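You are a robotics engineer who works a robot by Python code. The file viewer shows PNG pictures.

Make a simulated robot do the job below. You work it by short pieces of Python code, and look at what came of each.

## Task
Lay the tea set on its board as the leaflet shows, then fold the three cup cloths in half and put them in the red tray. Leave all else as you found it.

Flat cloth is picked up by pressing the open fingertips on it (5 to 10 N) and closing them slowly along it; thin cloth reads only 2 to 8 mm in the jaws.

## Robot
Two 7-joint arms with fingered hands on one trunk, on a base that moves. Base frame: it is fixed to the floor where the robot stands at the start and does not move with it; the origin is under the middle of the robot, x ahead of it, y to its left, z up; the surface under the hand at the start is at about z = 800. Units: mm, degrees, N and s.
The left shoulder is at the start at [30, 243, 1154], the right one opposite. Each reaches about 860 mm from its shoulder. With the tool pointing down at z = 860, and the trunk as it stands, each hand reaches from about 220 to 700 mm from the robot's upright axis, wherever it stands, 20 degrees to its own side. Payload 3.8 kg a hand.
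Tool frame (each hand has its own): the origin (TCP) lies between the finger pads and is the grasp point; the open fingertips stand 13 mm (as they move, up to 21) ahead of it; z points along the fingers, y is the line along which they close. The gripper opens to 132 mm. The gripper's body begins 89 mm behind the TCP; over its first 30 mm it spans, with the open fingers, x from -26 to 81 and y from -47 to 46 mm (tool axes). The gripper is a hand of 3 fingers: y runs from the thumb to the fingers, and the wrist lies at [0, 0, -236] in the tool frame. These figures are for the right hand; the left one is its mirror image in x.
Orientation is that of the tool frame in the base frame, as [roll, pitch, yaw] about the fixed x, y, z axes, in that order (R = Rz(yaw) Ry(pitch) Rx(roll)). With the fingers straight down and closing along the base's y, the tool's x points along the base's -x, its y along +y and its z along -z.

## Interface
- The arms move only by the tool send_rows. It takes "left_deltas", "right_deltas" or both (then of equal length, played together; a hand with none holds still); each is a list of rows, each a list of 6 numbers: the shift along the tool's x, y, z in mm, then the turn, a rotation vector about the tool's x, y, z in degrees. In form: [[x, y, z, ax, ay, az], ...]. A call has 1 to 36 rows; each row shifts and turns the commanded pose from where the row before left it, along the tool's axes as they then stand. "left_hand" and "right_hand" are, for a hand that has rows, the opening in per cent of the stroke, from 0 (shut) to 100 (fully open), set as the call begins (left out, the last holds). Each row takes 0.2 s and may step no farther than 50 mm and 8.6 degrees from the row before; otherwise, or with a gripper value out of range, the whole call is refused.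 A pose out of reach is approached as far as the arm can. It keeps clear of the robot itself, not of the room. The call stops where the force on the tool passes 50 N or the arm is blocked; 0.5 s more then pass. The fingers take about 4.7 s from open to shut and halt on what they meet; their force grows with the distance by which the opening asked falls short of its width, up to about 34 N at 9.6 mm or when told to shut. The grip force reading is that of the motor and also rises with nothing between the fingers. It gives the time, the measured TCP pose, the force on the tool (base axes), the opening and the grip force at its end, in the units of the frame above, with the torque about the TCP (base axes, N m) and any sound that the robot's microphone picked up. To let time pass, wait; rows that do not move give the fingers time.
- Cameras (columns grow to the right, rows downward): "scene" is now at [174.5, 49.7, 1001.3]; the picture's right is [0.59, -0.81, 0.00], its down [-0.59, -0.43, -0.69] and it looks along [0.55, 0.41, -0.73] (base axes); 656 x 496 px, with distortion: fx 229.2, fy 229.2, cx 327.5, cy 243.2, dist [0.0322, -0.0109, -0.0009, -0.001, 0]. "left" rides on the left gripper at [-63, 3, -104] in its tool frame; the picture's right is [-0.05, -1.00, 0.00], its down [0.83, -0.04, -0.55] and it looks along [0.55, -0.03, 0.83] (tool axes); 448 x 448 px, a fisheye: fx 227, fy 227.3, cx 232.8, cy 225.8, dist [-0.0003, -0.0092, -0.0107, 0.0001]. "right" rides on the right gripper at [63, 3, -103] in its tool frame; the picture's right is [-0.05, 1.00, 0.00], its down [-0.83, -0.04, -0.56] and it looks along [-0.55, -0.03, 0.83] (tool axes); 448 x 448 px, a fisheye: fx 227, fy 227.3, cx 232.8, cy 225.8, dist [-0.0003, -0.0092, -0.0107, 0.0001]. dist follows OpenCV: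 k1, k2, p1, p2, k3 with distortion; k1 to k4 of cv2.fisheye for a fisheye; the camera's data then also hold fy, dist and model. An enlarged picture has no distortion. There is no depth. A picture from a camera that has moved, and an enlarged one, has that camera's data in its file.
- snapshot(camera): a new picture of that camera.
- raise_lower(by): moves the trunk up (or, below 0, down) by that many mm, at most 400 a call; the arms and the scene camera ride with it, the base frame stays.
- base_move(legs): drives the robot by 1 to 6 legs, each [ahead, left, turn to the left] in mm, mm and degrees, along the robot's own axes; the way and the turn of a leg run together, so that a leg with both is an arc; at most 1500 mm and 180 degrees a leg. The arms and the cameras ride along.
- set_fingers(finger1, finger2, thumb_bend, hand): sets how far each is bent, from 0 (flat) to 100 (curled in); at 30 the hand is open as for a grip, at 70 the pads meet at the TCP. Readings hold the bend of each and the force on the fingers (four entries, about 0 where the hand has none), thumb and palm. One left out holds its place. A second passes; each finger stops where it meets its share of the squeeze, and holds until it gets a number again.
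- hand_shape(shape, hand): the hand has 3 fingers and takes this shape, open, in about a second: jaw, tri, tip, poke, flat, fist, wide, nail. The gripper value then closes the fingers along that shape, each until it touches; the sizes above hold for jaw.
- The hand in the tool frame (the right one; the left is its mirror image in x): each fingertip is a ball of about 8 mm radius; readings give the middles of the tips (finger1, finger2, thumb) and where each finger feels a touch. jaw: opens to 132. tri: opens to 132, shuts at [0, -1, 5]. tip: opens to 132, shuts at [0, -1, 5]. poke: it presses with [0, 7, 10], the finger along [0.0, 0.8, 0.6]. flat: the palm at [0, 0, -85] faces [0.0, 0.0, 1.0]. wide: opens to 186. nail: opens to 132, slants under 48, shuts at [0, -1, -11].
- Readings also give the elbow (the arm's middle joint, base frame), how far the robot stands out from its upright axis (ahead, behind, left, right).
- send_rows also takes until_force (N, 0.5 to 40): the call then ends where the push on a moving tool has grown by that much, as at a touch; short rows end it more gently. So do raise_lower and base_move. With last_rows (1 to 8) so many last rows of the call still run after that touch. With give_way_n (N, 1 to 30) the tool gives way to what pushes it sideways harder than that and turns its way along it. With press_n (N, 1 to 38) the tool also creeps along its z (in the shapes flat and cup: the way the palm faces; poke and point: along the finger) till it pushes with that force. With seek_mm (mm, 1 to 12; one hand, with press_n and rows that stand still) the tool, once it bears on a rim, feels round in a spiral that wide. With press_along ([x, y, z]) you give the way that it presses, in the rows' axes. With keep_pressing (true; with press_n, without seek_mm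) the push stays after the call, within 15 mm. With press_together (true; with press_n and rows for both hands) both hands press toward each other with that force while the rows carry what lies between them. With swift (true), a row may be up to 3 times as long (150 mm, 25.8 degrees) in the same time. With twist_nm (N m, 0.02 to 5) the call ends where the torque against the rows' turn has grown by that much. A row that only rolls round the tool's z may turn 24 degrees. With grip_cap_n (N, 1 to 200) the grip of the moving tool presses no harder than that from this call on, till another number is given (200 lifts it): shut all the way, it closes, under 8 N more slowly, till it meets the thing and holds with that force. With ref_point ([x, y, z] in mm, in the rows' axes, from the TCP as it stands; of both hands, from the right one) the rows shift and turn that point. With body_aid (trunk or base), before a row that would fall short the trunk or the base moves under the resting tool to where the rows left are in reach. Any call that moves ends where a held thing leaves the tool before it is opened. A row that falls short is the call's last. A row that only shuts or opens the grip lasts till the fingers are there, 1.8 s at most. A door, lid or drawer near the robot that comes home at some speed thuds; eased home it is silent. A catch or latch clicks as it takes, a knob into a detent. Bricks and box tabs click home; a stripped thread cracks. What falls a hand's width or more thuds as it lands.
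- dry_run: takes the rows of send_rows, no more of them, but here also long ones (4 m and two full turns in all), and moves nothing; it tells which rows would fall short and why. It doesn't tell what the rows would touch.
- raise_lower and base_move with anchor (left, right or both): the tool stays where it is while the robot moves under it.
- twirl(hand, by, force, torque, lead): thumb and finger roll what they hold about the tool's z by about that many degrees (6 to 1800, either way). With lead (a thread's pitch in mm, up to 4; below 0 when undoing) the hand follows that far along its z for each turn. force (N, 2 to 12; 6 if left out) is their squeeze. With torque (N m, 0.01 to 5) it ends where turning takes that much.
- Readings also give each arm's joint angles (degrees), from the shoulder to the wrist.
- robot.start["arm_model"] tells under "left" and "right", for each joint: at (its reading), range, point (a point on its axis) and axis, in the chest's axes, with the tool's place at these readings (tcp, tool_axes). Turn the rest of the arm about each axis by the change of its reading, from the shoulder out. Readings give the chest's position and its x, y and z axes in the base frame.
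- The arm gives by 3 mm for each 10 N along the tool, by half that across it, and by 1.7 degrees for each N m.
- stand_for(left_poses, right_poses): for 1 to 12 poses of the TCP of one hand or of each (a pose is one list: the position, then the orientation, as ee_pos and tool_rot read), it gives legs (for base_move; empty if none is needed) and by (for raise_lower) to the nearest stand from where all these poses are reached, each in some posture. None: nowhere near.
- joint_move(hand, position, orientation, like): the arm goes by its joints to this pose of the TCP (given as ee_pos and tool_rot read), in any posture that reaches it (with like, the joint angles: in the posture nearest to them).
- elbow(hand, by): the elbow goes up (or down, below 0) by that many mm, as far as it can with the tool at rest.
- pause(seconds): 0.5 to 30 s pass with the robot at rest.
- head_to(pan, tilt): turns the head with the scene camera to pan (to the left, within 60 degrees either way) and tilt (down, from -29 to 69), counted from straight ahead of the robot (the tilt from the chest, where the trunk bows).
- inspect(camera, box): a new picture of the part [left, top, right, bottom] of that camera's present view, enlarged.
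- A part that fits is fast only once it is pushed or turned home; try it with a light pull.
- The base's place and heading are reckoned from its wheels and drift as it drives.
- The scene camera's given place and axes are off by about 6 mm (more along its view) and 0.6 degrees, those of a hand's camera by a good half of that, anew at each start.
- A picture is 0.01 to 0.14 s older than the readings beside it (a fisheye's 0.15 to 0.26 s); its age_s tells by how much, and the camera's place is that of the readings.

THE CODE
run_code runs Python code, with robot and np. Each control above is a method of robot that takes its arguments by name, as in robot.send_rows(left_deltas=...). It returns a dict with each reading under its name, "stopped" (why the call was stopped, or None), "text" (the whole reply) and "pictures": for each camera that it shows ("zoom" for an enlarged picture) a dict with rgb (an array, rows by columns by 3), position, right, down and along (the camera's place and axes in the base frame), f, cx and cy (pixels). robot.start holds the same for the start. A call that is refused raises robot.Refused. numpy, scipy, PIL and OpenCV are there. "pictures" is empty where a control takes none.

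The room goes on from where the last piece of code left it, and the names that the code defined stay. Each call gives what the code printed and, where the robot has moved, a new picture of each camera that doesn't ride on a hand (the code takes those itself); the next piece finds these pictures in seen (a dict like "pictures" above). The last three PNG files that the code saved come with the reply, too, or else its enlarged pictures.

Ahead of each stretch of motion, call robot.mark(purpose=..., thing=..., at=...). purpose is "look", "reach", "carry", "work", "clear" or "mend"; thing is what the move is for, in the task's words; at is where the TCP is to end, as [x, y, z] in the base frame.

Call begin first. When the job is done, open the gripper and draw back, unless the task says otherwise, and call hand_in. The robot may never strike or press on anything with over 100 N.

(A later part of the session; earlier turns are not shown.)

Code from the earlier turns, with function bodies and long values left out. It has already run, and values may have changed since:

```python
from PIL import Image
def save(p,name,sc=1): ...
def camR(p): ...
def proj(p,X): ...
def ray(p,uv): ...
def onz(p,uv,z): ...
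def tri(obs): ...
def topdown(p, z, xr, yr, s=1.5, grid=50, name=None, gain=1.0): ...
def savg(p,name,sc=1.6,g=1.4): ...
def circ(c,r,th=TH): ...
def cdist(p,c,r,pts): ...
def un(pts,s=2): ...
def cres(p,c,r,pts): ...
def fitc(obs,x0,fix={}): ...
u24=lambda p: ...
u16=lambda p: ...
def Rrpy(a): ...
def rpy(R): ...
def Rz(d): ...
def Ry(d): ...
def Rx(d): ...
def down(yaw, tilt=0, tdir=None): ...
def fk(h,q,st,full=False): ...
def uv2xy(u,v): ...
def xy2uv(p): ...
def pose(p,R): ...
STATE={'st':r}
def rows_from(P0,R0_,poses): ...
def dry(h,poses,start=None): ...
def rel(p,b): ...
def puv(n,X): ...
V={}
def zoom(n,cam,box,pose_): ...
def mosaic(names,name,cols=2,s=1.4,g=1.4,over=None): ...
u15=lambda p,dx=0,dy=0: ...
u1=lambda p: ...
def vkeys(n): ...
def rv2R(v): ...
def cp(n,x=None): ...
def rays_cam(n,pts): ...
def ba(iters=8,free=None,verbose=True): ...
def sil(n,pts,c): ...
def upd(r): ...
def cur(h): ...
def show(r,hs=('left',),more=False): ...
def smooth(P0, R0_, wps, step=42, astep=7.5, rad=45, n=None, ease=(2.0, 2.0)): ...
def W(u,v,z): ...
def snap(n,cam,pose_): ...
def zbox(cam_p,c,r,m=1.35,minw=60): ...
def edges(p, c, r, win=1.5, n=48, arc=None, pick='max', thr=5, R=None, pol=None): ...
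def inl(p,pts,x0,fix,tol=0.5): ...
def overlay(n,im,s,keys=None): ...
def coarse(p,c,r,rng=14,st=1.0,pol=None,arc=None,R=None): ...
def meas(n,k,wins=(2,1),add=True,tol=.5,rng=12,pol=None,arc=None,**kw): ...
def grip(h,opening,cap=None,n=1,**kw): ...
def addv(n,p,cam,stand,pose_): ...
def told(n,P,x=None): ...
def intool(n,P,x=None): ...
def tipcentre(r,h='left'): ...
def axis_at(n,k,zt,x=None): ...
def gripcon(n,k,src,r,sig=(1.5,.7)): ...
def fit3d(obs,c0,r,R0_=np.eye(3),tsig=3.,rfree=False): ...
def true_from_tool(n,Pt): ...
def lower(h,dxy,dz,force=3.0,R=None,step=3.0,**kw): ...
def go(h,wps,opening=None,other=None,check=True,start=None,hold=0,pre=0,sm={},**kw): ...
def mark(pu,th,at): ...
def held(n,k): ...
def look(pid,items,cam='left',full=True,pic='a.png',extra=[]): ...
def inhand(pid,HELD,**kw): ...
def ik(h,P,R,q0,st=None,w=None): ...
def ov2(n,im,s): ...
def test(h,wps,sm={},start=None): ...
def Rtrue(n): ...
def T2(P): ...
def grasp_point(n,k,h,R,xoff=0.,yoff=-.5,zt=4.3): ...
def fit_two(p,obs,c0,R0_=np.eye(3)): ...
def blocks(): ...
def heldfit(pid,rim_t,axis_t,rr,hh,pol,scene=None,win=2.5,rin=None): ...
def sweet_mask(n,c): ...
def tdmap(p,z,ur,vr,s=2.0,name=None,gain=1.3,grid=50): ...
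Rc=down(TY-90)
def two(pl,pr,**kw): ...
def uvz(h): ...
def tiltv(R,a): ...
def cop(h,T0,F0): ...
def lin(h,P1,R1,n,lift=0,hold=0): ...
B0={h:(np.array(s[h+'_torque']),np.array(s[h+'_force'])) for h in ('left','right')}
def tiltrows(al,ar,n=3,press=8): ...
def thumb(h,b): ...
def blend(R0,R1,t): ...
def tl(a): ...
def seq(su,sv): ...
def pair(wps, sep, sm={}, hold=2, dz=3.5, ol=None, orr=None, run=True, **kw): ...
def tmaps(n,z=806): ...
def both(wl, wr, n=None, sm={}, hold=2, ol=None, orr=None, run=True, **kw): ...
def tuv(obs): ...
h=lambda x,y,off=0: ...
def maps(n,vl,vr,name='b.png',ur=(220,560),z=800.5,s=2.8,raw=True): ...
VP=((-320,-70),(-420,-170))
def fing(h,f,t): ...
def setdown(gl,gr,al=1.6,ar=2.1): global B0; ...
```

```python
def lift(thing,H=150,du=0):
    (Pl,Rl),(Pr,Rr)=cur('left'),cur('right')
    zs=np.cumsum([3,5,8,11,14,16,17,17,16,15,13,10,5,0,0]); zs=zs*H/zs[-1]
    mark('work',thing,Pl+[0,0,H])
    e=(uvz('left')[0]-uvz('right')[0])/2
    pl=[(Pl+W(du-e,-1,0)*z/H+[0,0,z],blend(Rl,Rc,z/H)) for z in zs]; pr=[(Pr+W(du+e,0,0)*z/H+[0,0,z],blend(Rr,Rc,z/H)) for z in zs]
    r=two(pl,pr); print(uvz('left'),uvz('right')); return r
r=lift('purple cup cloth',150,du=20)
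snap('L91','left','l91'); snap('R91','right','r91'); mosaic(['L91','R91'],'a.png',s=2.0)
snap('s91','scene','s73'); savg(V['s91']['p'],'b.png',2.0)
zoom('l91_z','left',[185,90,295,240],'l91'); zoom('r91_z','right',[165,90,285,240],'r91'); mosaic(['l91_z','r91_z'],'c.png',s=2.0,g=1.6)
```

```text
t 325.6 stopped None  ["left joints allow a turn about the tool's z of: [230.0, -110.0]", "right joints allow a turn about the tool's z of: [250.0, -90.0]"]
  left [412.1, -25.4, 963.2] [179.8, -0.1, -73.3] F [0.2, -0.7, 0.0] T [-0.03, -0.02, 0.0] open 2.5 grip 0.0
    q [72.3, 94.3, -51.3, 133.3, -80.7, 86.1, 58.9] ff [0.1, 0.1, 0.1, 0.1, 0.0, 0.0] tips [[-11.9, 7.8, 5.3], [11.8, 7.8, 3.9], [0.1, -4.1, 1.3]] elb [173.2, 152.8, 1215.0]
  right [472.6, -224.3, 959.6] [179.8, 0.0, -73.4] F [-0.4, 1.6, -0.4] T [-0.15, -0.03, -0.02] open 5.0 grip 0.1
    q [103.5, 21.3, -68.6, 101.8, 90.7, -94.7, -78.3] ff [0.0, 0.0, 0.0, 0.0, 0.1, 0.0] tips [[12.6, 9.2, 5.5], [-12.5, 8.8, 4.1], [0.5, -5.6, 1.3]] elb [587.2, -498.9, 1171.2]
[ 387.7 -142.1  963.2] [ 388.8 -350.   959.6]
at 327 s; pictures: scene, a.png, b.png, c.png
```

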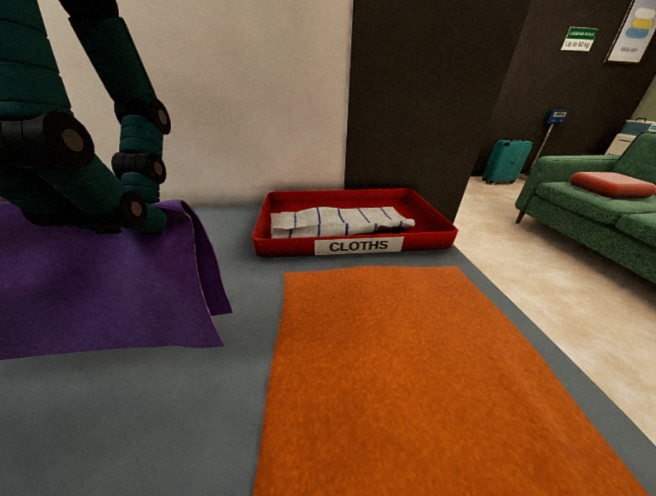

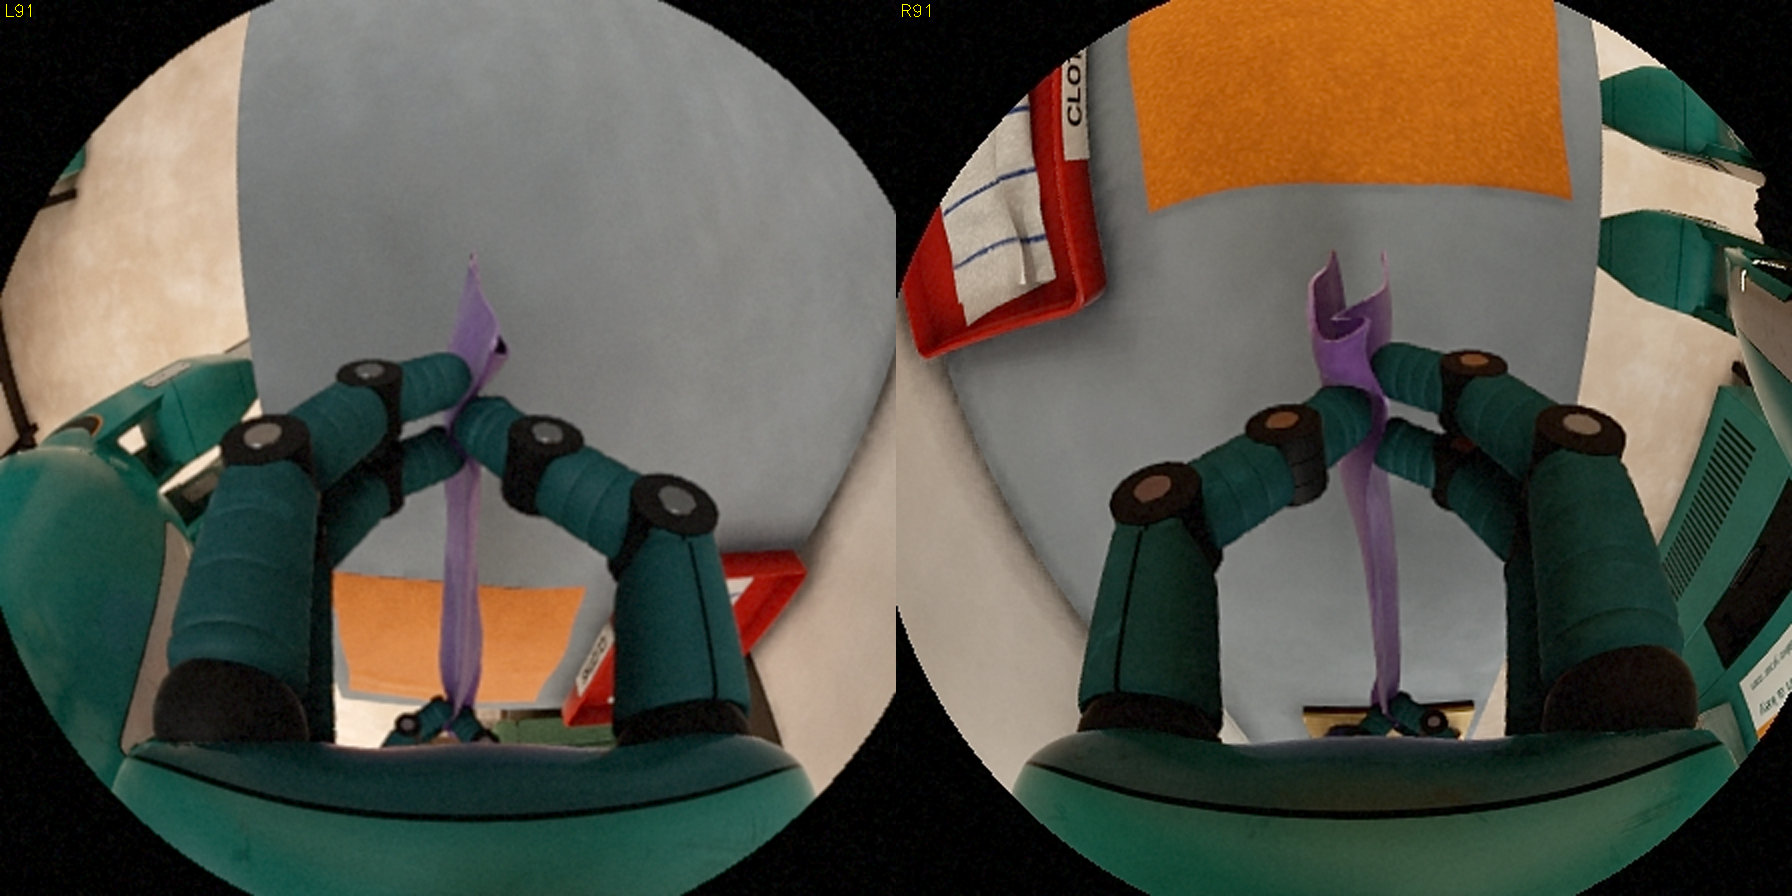

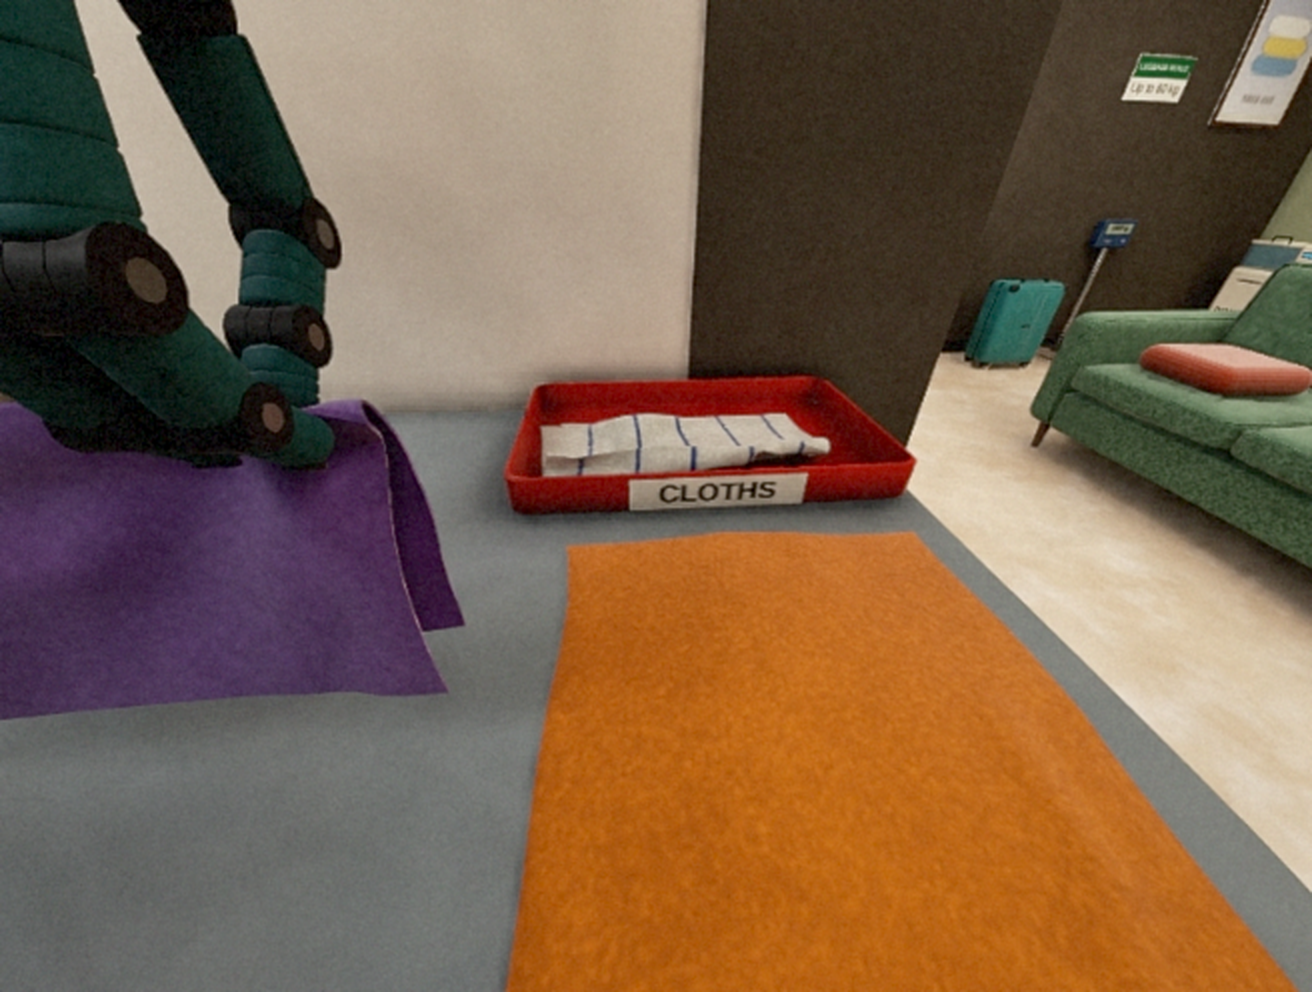

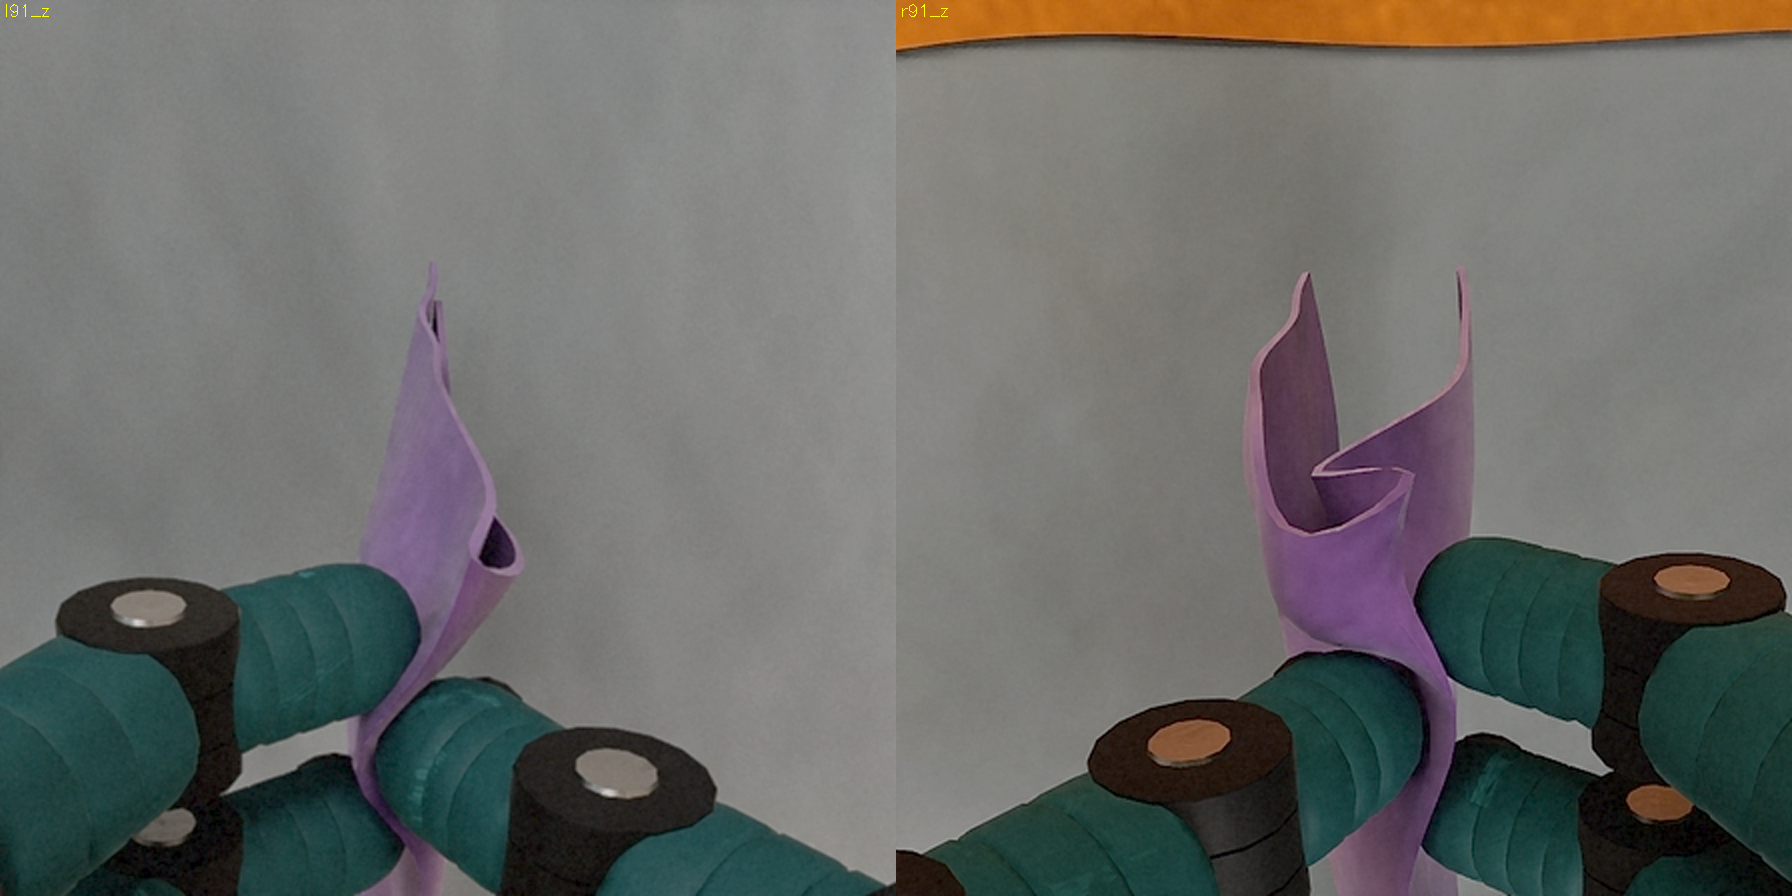

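```python
import inspect as _i
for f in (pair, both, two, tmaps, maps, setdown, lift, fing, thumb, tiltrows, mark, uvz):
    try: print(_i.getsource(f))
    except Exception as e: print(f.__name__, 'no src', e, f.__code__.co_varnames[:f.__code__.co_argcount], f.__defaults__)
print(uvz('left'), uvz('right'))
print({k:(v if not isinstance(v,dict) else list(v.keys())) for k,v in cur.items() if k not in ('pictures','text')} if isinstance(cur,dict) else cur)
```

```text
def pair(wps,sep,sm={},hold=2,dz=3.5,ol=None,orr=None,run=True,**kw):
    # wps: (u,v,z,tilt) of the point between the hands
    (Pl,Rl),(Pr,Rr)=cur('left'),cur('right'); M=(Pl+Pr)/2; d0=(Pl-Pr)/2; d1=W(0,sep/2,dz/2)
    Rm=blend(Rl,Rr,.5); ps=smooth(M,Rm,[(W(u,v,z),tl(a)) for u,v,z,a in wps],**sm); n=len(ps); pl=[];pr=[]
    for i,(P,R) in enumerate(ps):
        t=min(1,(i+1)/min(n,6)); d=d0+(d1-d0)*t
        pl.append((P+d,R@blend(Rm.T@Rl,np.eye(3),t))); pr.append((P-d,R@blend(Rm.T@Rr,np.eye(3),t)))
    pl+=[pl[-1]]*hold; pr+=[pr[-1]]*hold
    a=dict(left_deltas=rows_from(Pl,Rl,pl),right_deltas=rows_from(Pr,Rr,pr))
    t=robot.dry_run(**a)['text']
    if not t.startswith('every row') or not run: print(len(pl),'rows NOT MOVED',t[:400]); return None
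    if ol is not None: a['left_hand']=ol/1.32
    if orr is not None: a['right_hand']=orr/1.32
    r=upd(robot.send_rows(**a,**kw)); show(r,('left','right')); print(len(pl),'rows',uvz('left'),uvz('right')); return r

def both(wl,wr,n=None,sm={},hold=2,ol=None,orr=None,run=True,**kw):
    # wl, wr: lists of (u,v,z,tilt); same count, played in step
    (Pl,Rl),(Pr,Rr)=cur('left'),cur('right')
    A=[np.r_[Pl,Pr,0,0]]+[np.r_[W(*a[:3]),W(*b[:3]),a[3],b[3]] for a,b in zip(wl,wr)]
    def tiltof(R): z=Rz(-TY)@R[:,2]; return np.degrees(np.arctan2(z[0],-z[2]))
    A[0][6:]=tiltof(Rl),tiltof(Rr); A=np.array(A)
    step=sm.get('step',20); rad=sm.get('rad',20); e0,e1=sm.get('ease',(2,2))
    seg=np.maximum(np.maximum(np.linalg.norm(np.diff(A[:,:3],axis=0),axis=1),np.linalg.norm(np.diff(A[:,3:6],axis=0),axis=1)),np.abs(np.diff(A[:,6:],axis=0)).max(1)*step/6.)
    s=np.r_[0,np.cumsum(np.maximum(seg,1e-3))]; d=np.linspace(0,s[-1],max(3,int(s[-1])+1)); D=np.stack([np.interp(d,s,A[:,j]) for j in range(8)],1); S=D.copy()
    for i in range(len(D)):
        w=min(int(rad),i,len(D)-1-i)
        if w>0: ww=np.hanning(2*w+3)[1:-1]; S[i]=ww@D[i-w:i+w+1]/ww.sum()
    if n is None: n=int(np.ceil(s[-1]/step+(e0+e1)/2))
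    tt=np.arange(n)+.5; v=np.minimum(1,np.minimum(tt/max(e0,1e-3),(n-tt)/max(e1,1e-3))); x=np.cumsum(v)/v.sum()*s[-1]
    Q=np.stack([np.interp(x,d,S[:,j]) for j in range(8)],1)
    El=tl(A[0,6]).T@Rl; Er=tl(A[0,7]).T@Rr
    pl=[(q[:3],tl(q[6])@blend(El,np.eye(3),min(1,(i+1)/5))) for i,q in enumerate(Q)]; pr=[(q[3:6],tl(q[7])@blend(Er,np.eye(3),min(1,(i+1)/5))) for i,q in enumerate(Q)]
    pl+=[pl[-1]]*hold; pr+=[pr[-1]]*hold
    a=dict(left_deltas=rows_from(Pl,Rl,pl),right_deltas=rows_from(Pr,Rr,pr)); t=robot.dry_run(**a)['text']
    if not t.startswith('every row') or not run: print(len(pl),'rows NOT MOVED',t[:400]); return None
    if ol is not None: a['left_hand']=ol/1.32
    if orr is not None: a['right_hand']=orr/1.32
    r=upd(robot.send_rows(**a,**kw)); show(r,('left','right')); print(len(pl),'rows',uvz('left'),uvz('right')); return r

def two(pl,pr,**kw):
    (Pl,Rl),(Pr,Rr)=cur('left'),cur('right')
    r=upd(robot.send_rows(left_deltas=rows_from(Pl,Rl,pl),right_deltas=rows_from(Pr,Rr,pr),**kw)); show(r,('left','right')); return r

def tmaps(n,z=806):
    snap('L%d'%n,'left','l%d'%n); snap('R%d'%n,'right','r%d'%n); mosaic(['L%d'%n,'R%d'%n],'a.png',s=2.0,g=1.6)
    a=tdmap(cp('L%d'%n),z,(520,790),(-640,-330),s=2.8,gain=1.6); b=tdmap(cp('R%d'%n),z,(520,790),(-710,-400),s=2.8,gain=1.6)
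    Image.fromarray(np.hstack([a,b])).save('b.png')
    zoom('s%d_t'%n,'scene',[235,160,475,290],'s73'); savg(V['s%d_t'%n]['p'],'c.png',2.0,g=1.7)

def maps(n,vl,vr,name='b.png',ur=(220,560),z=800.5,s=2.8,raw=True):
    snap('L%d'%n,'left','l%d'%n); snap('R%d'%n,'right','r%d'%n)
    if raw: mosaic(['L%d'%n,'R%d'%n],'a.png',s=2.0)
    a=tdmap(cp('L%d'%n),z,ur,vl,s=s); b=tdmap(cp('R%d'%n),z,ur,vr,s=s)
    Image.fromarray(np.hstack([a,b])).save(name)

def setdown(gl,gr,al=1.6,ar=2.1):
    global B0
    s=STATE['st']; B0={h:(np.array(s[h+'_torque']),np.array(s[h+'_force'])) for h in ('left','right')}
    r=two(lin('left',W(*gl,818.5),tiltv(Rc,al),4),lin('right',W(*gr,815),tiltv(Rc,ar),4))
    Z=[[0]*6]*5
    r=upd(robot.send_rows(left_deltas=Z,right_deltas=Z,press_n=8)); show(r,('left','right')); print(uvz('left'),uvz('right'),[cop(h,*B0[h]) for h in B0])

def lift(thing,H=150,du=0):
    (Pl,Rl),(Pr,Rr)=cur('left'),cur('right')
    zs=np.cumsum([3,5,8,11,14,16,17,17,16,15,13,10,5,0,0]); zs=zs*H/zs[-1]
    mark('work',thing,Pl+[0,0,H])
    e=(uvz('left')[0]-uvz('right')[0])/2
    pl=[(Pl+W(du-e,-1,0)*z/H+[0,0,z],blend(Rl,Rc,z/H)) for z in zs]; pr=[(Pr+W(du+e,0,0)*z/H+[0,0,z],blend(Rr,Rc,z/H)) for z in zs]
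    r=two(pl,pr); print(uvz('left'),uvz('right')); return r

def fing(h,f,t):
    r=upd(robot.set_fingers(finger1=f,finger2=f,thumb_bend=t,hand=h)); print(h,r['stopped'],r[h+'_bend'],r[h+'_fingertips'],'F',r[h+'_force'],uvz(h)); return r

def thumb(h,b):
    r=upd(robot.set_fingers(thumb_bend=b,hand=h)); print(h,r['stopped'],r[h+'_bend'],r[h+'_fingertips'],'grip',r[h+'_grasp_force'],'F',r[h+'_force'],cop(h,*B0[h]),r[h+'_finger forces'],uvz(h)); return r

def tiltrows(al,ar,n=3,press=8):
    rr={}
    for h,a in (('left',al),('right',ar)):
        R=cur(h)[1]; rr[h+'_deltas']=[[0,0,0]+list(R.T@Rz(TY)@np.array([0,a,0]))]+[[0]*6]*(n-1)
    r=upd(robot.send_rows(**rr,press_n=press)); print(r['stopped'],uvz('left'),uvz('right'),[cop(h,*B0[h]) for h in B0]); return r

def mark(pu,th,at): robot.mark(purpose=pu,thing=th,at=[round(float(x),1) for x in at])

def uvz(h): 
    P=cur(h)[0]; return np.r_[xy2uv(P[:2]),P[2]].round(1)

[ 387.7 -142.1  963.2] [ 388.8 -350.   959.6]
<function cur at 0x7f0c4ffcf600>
at 327 s; pictures: none, as the robot has not moved
```

```python
r=robot.snapshot(camera='scene'); Image.fromarray(r['pictures']['scene']['rgb']).resize((1312,992),Image.LANCZOS).save('a.png')
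snap('L92','left','l92'); snap('R92','right','r92'); mosaic(['L92','R92'],'b.png',s=2.0,g=1.4)
```

```text
at 327 s; pictures: a.png, b.png
```

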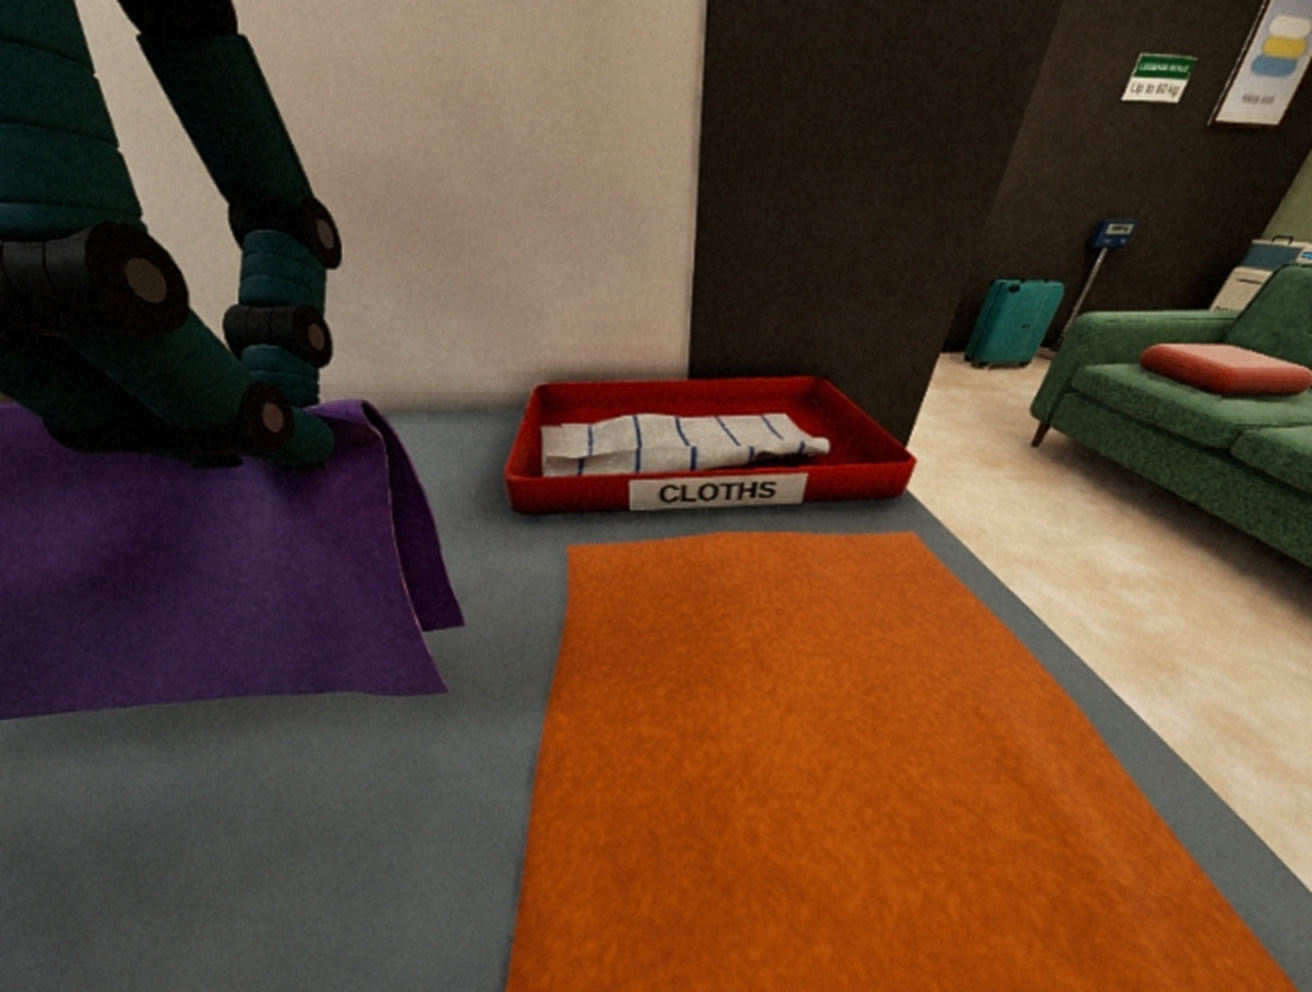

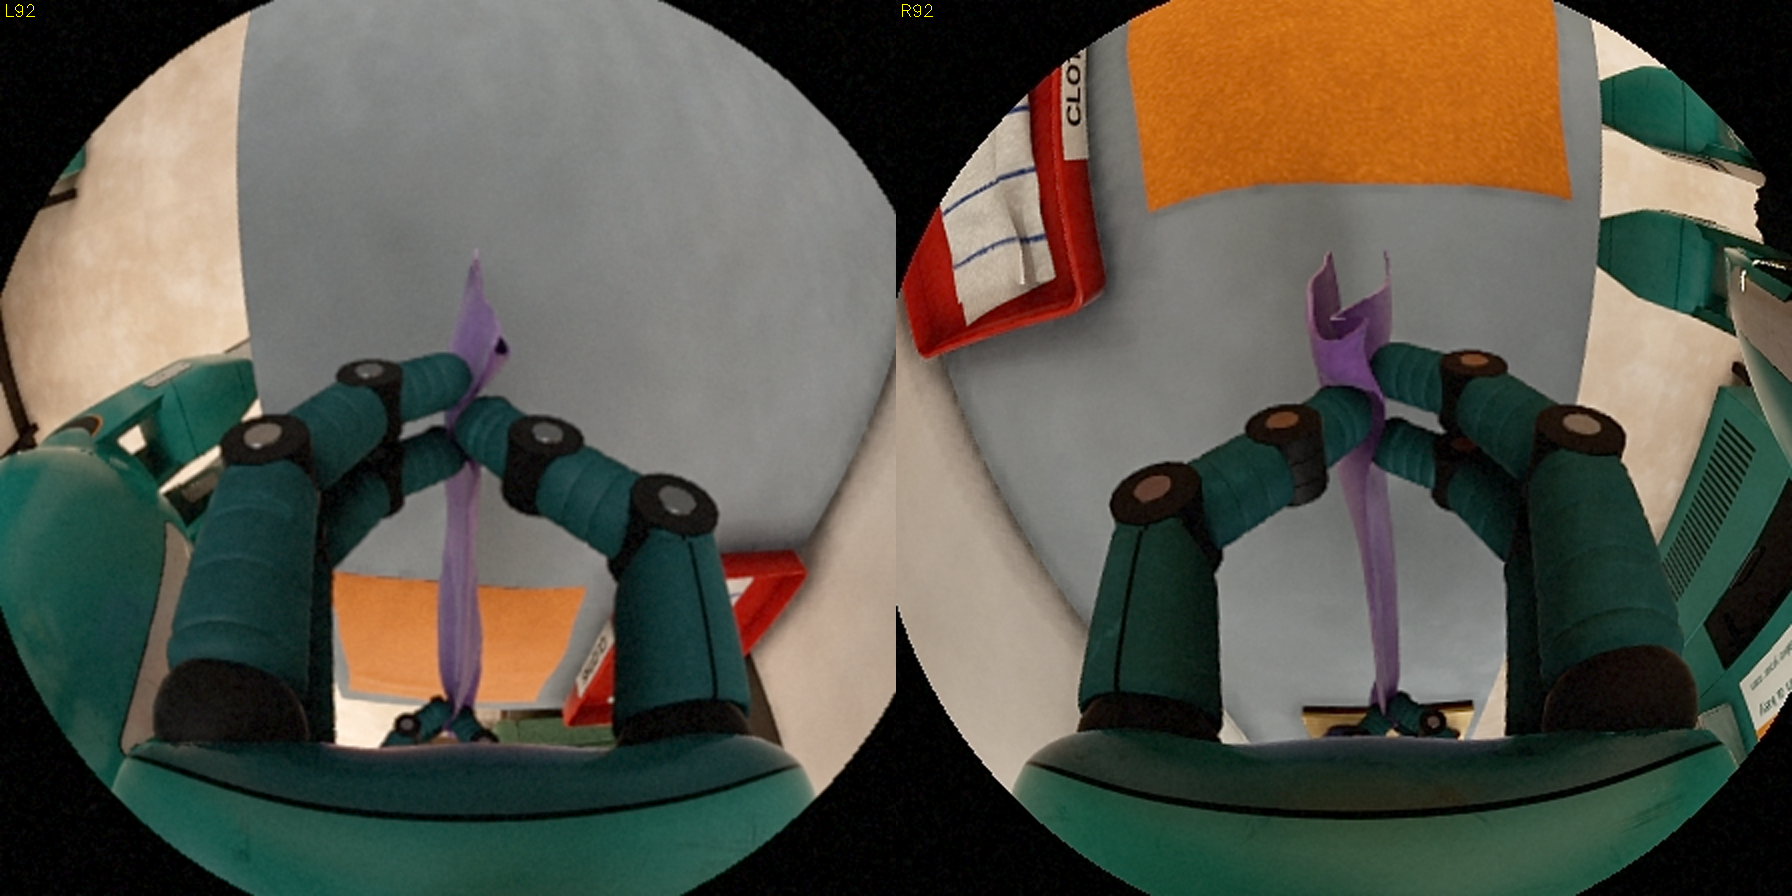

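```python
VM=-518
mark('carry','purple cup cloth',W(688,VM-104,840))
r=pair([(420,-470,963,4),(480,VM,950,10),(528,VM,937,13)],208,sm=dict(step=26,rad=40,ease=(3,1.5)),hold=0)
if r is not None and not r['stopped']:
    r=pair([(585,VM,914,16),(618,VM,893,17),(658,VM,862,18),(688,VM,842,18)],208,sm=dict(step=13,rad=20,ease=(0.8,2.5)))
tmaps(93)
```

```text
t 330.4 stopped None  ["left joints allow a turn about the tool's z of: [250.0, -100.0]", "right joints allow a turn about the tool's z of: [290.0, -60.0]"]
  left [622.8, -246.8, 938.6] [-167.0, 0.0, -74.0] F [-0.1, -1.8, 0.2] T [0.0, -0.11, 0.0] open 2.5 grip 0.0
    q [94.2, 39.3, -67.7, 103.6, -105.5, 91.9, 82.5] ff [0.0, 0.0, 0.1, 0.1, 0.0, 0.0] tips [[-11.9, 7.8, 5.3], [11.8, 7.8, 3.9], [0.1, -4.1, 1.3]] elb [429.1, 0.0, 1152.1]
  right [682.8, -445.6, 934.8] [-167.1, 0.0, -73.2] F [-0.7, 2.9, -0.4] T [-0.2, -0.04, -0.06] open 5.0 grip 0.0
    q [86.2, 65.0, -65.7, 115.3, 78.0, -84.8, -110.6] ff [0.1, 0.0, 0.0, 0.1, 0.1, 0.0] tips [[12.6, 9.2, 5.5], [-12.5, 8.8, 4.1], [0.5, -5.6, 1.3]] elb [579.9, -754.9, 1168.1]
16 rows [ 526.3 -414.4  938.6] [ 527.  -622.1  934.8]
t 334.4 stopped None  ["left joints allow a turn about the tool's z of: [230.0, -120.0]", "right joints allow a turn about the tool's z of: [360.0, -40.0]"]
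  left [777.6, -199.8, 843.7] [-162.1, 0.0, -73.1] F [-0.2, -1.2, 0.1] T [-0.11, -0.12, -0.03] open 2.9 grip 0.0
    q [91.1, 24.6, -72.3, 59.4, -113.9, 73.4, 56.6] ff [0.0, 0.1, 0.0, 0.0, 0.0, 0.0] tips [[-11.9, 7.8, 5.3], [11.8, 7.8, 3.9], [0.1, -4.1, 1.3]] elb [453.8, -68.1, 1106.1]
  right [837.4, -399.2, 840.0] [-162.2, 0.0, -73.4] F [-1.2, 2.2, 0.0] T [-0.08, -0.1, -0.05] open 5.0 grip 0.1
    q [83.5, 45.6, -69.8, 73.4, 68.6, -70.2, -132.0] ff [0.0, 0.1, 0.1, 0.1, 0.0, 0.0] tips [[12.6, 9.2, 5.5], [-12.5, 8.8, 4.1], [0.5, -5.6, 1.3]] elb [601.1, -664.0, 1107.9]
19 rows [ 688.1 -413.6  843.7] [ 688.5 -621.8  840. ]
at 334 s; pictures: scene, a.png, b.png, c.png
```

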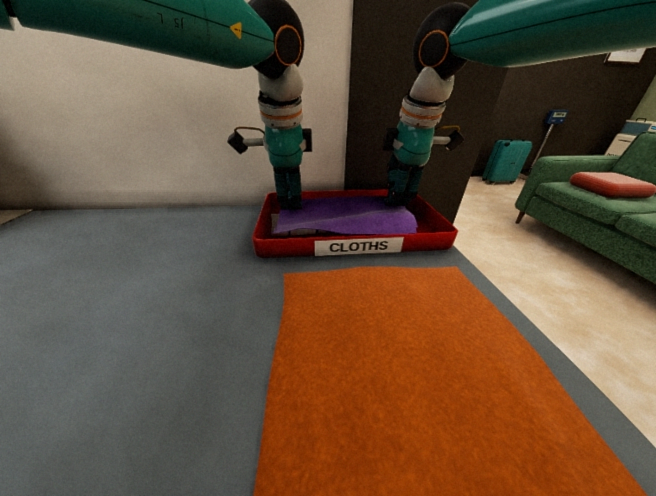

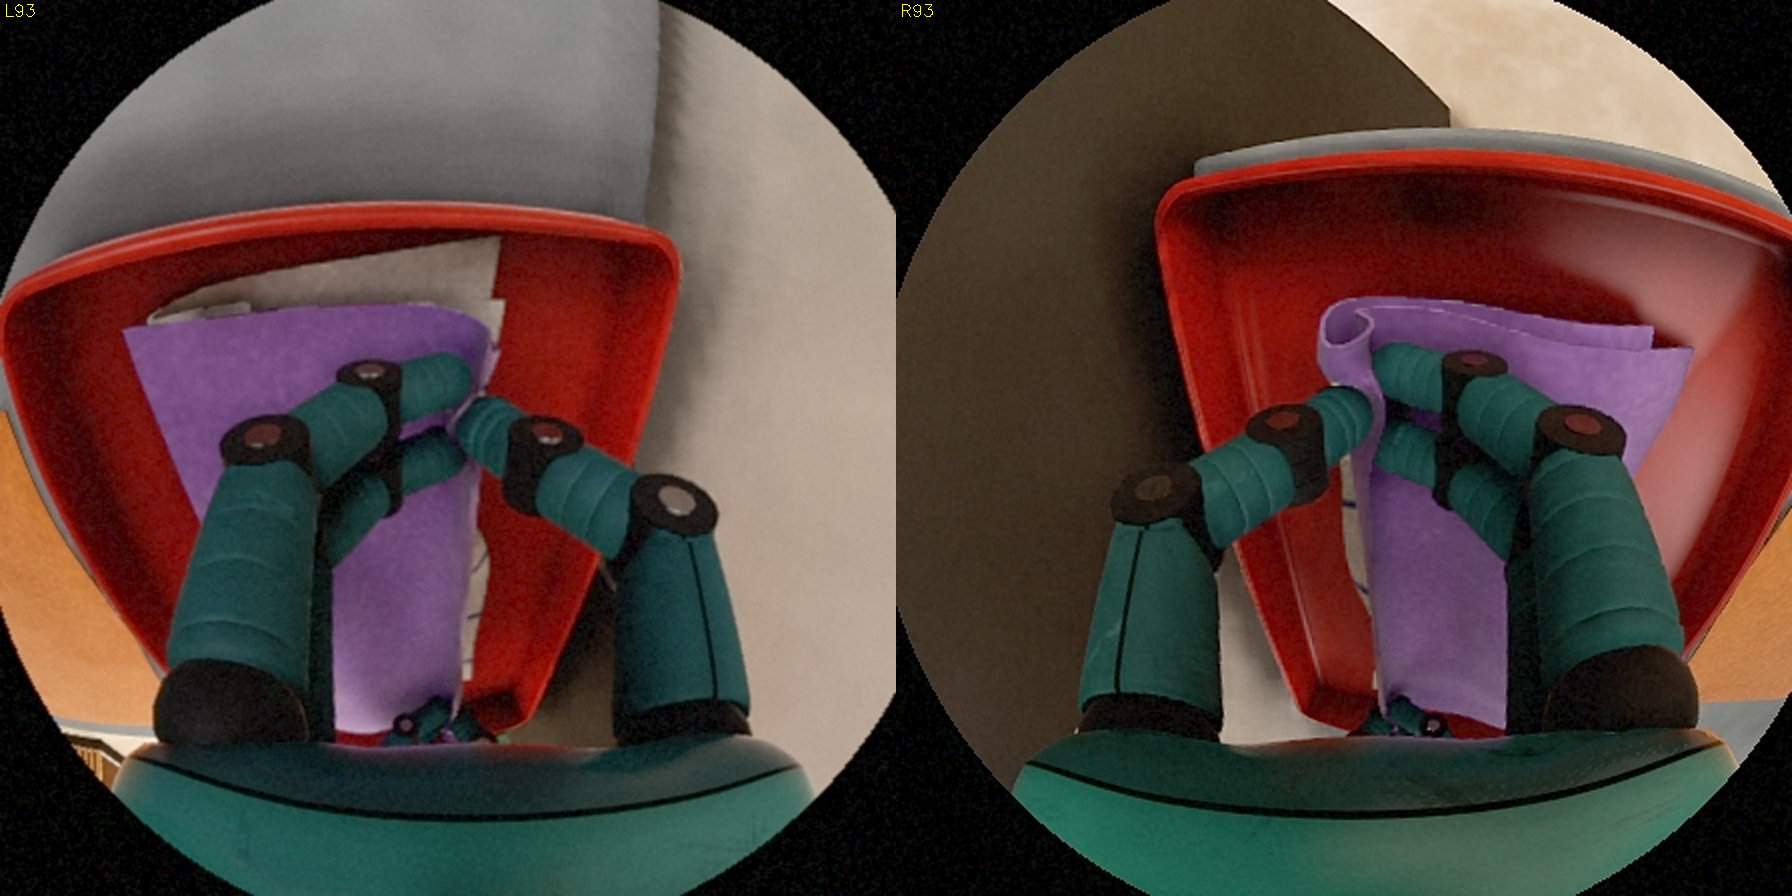

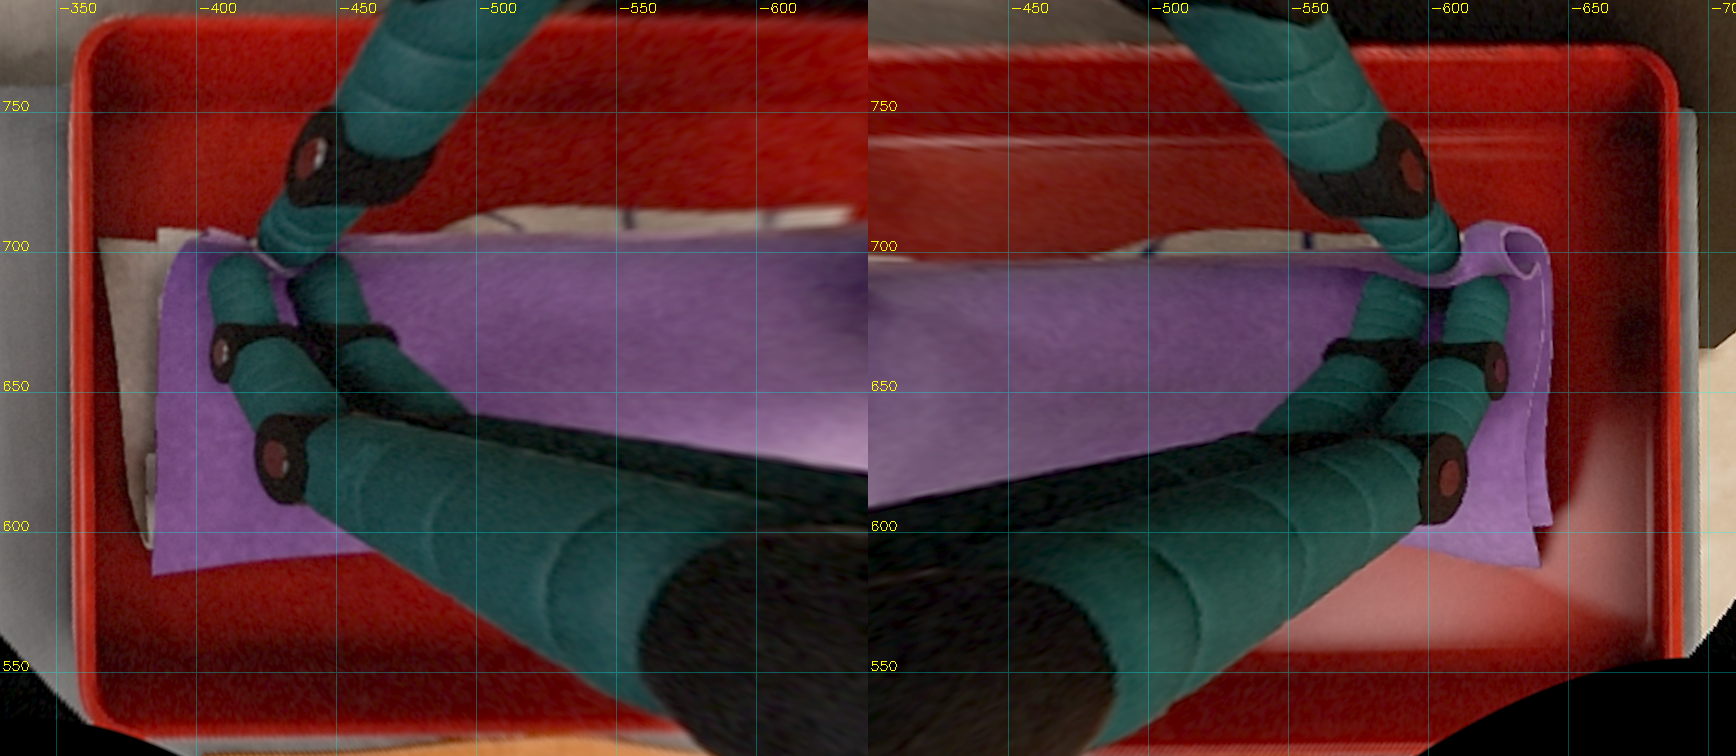

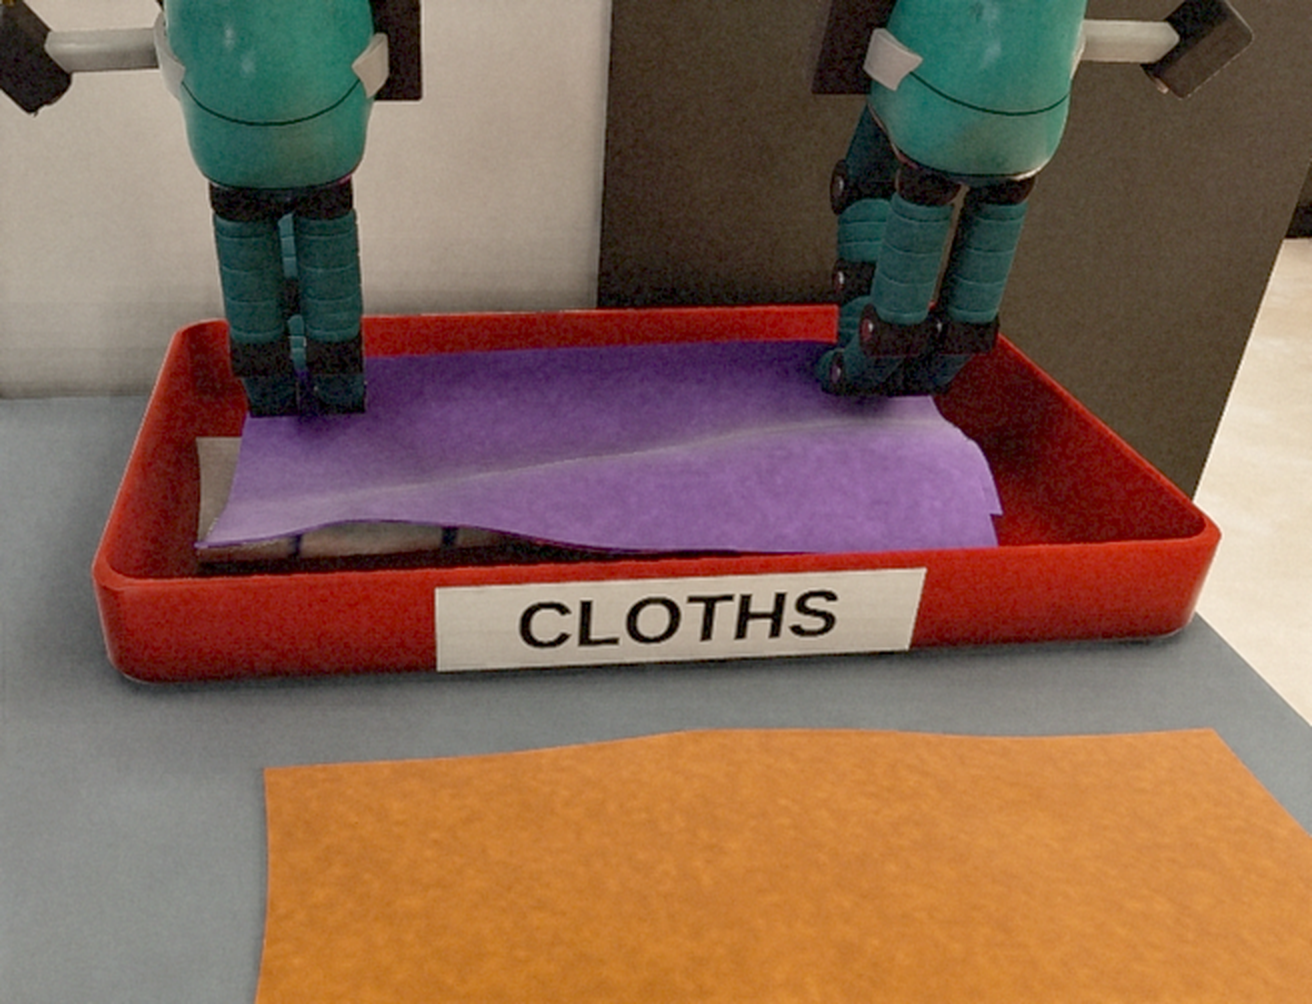

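```python
mark('clear','purple cup cloth',W(700,VM-104,900))
r=pair([(703,VM,842,19)],208,sm=dict(step=3.2,rad=3,ease=(1,1)),hold=0,ol=28,orr=28)
if r is not None and not r['stopped']:
    r=pair([(709,VM,858,20),(700,VM,900,18)],208,sm=dict(step=12,rad=10,ease=(2,1.5)),hold=2)
tmaps(94)
```

```text
t 336.1 stopped None  ["left joints allow a turn about the tool's z of: [230.0, -140.0]", "right joints allow a turn about the tool's z of: [360.0, -40.0]"]
  left [792.3, -195.1, 844.0] [-160.7, -0.1, -73.5] F [0.4, 0.5, 0.3] T [-0.09, 0.06, -0.01] open 29.2 grip 0.1
    q [91.5, 23.3, -72.3, 55.4, -114.3, 71.3, 54.1] ff [0.1, 0.0, 0.0, 0.1, 0.1, 0.0] tips [[-11.4, 22.8, 5.8], [11.5, 22.5, 5.1], [-0.4, -22.9, 5.0]] elb [457.2, -76.1, 1105.9]
  right [851.9, -395.2, 839.9] [-160.7, 0.3, -73.5] F [-0.2, 0.8, -0.1] T [-0.14, -0.04, -0.07] open 27.4 grip 0.0
    q [83.7, 44.3, -69.5, 70.1, 68.0, -68.4, -133.6] ff [0.0, 0.0, 0.0, 0.0, 0.0, 0.0] tips [[12.4, 21.9, 4.9], [-11.7, 21.4, 5.9], [0.0, -23.0, 5.1]] elb [602.1, -657.0, 1106.1]
6 rows [ 703.5 -413.3  844. ] [ 703.5 -622.1  839.9]
t 337.9 stopped None  ["left joints allow a turn about the tool's z of: [220.0, -120.0]", "right joints allow a turn about the tool's z of: [360.0, -40.0]"]
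  left [789.0, -196.9, 901.8] [-162.2, 0.0, -73.0] F [-0.1, 0.2, 0.0] T [-0.04, -0.03, 0.0] open 29.2 grip 0.0
    q [96.1, 25.5, -70.1, 57.9, -110.5, 77.8, 53.9] ff [0.1, 0.0, 0.0, 0.0, 0.0, 0.1] tips [[-11.4, 22.8, 5.8], [11.5, 22.5, 5.1], [-0.4, -22.9, 5.0]] elb [460.0, -71.0, 1137.0]
  right [847.9, -396.2, 898.6] [-161.8, 0.0, -73.5] F [-0.5, 1.0, 0.1] T [-0.16, -0.09, -0.07] open 27.4 grip 0.1
    q [88.8, 47.2, -68.6, 73.1, 72.4, -74.6, -133.8] ff [0.0, 0.0, 0.1, 0.0, 0.1, 0.0] tips [[12.4, 21.9, 4.9], [-11.7, 21.4, 5.9], [0.0, -23.0, 5.1]] elb [605.9, -662.0, 1138.1]
9 rows [ 699.9 -414.1  901.8] [ 699.4 -621.9  898.6]
at 338 s; pictures: scene, a.png, b.png, c.png
```

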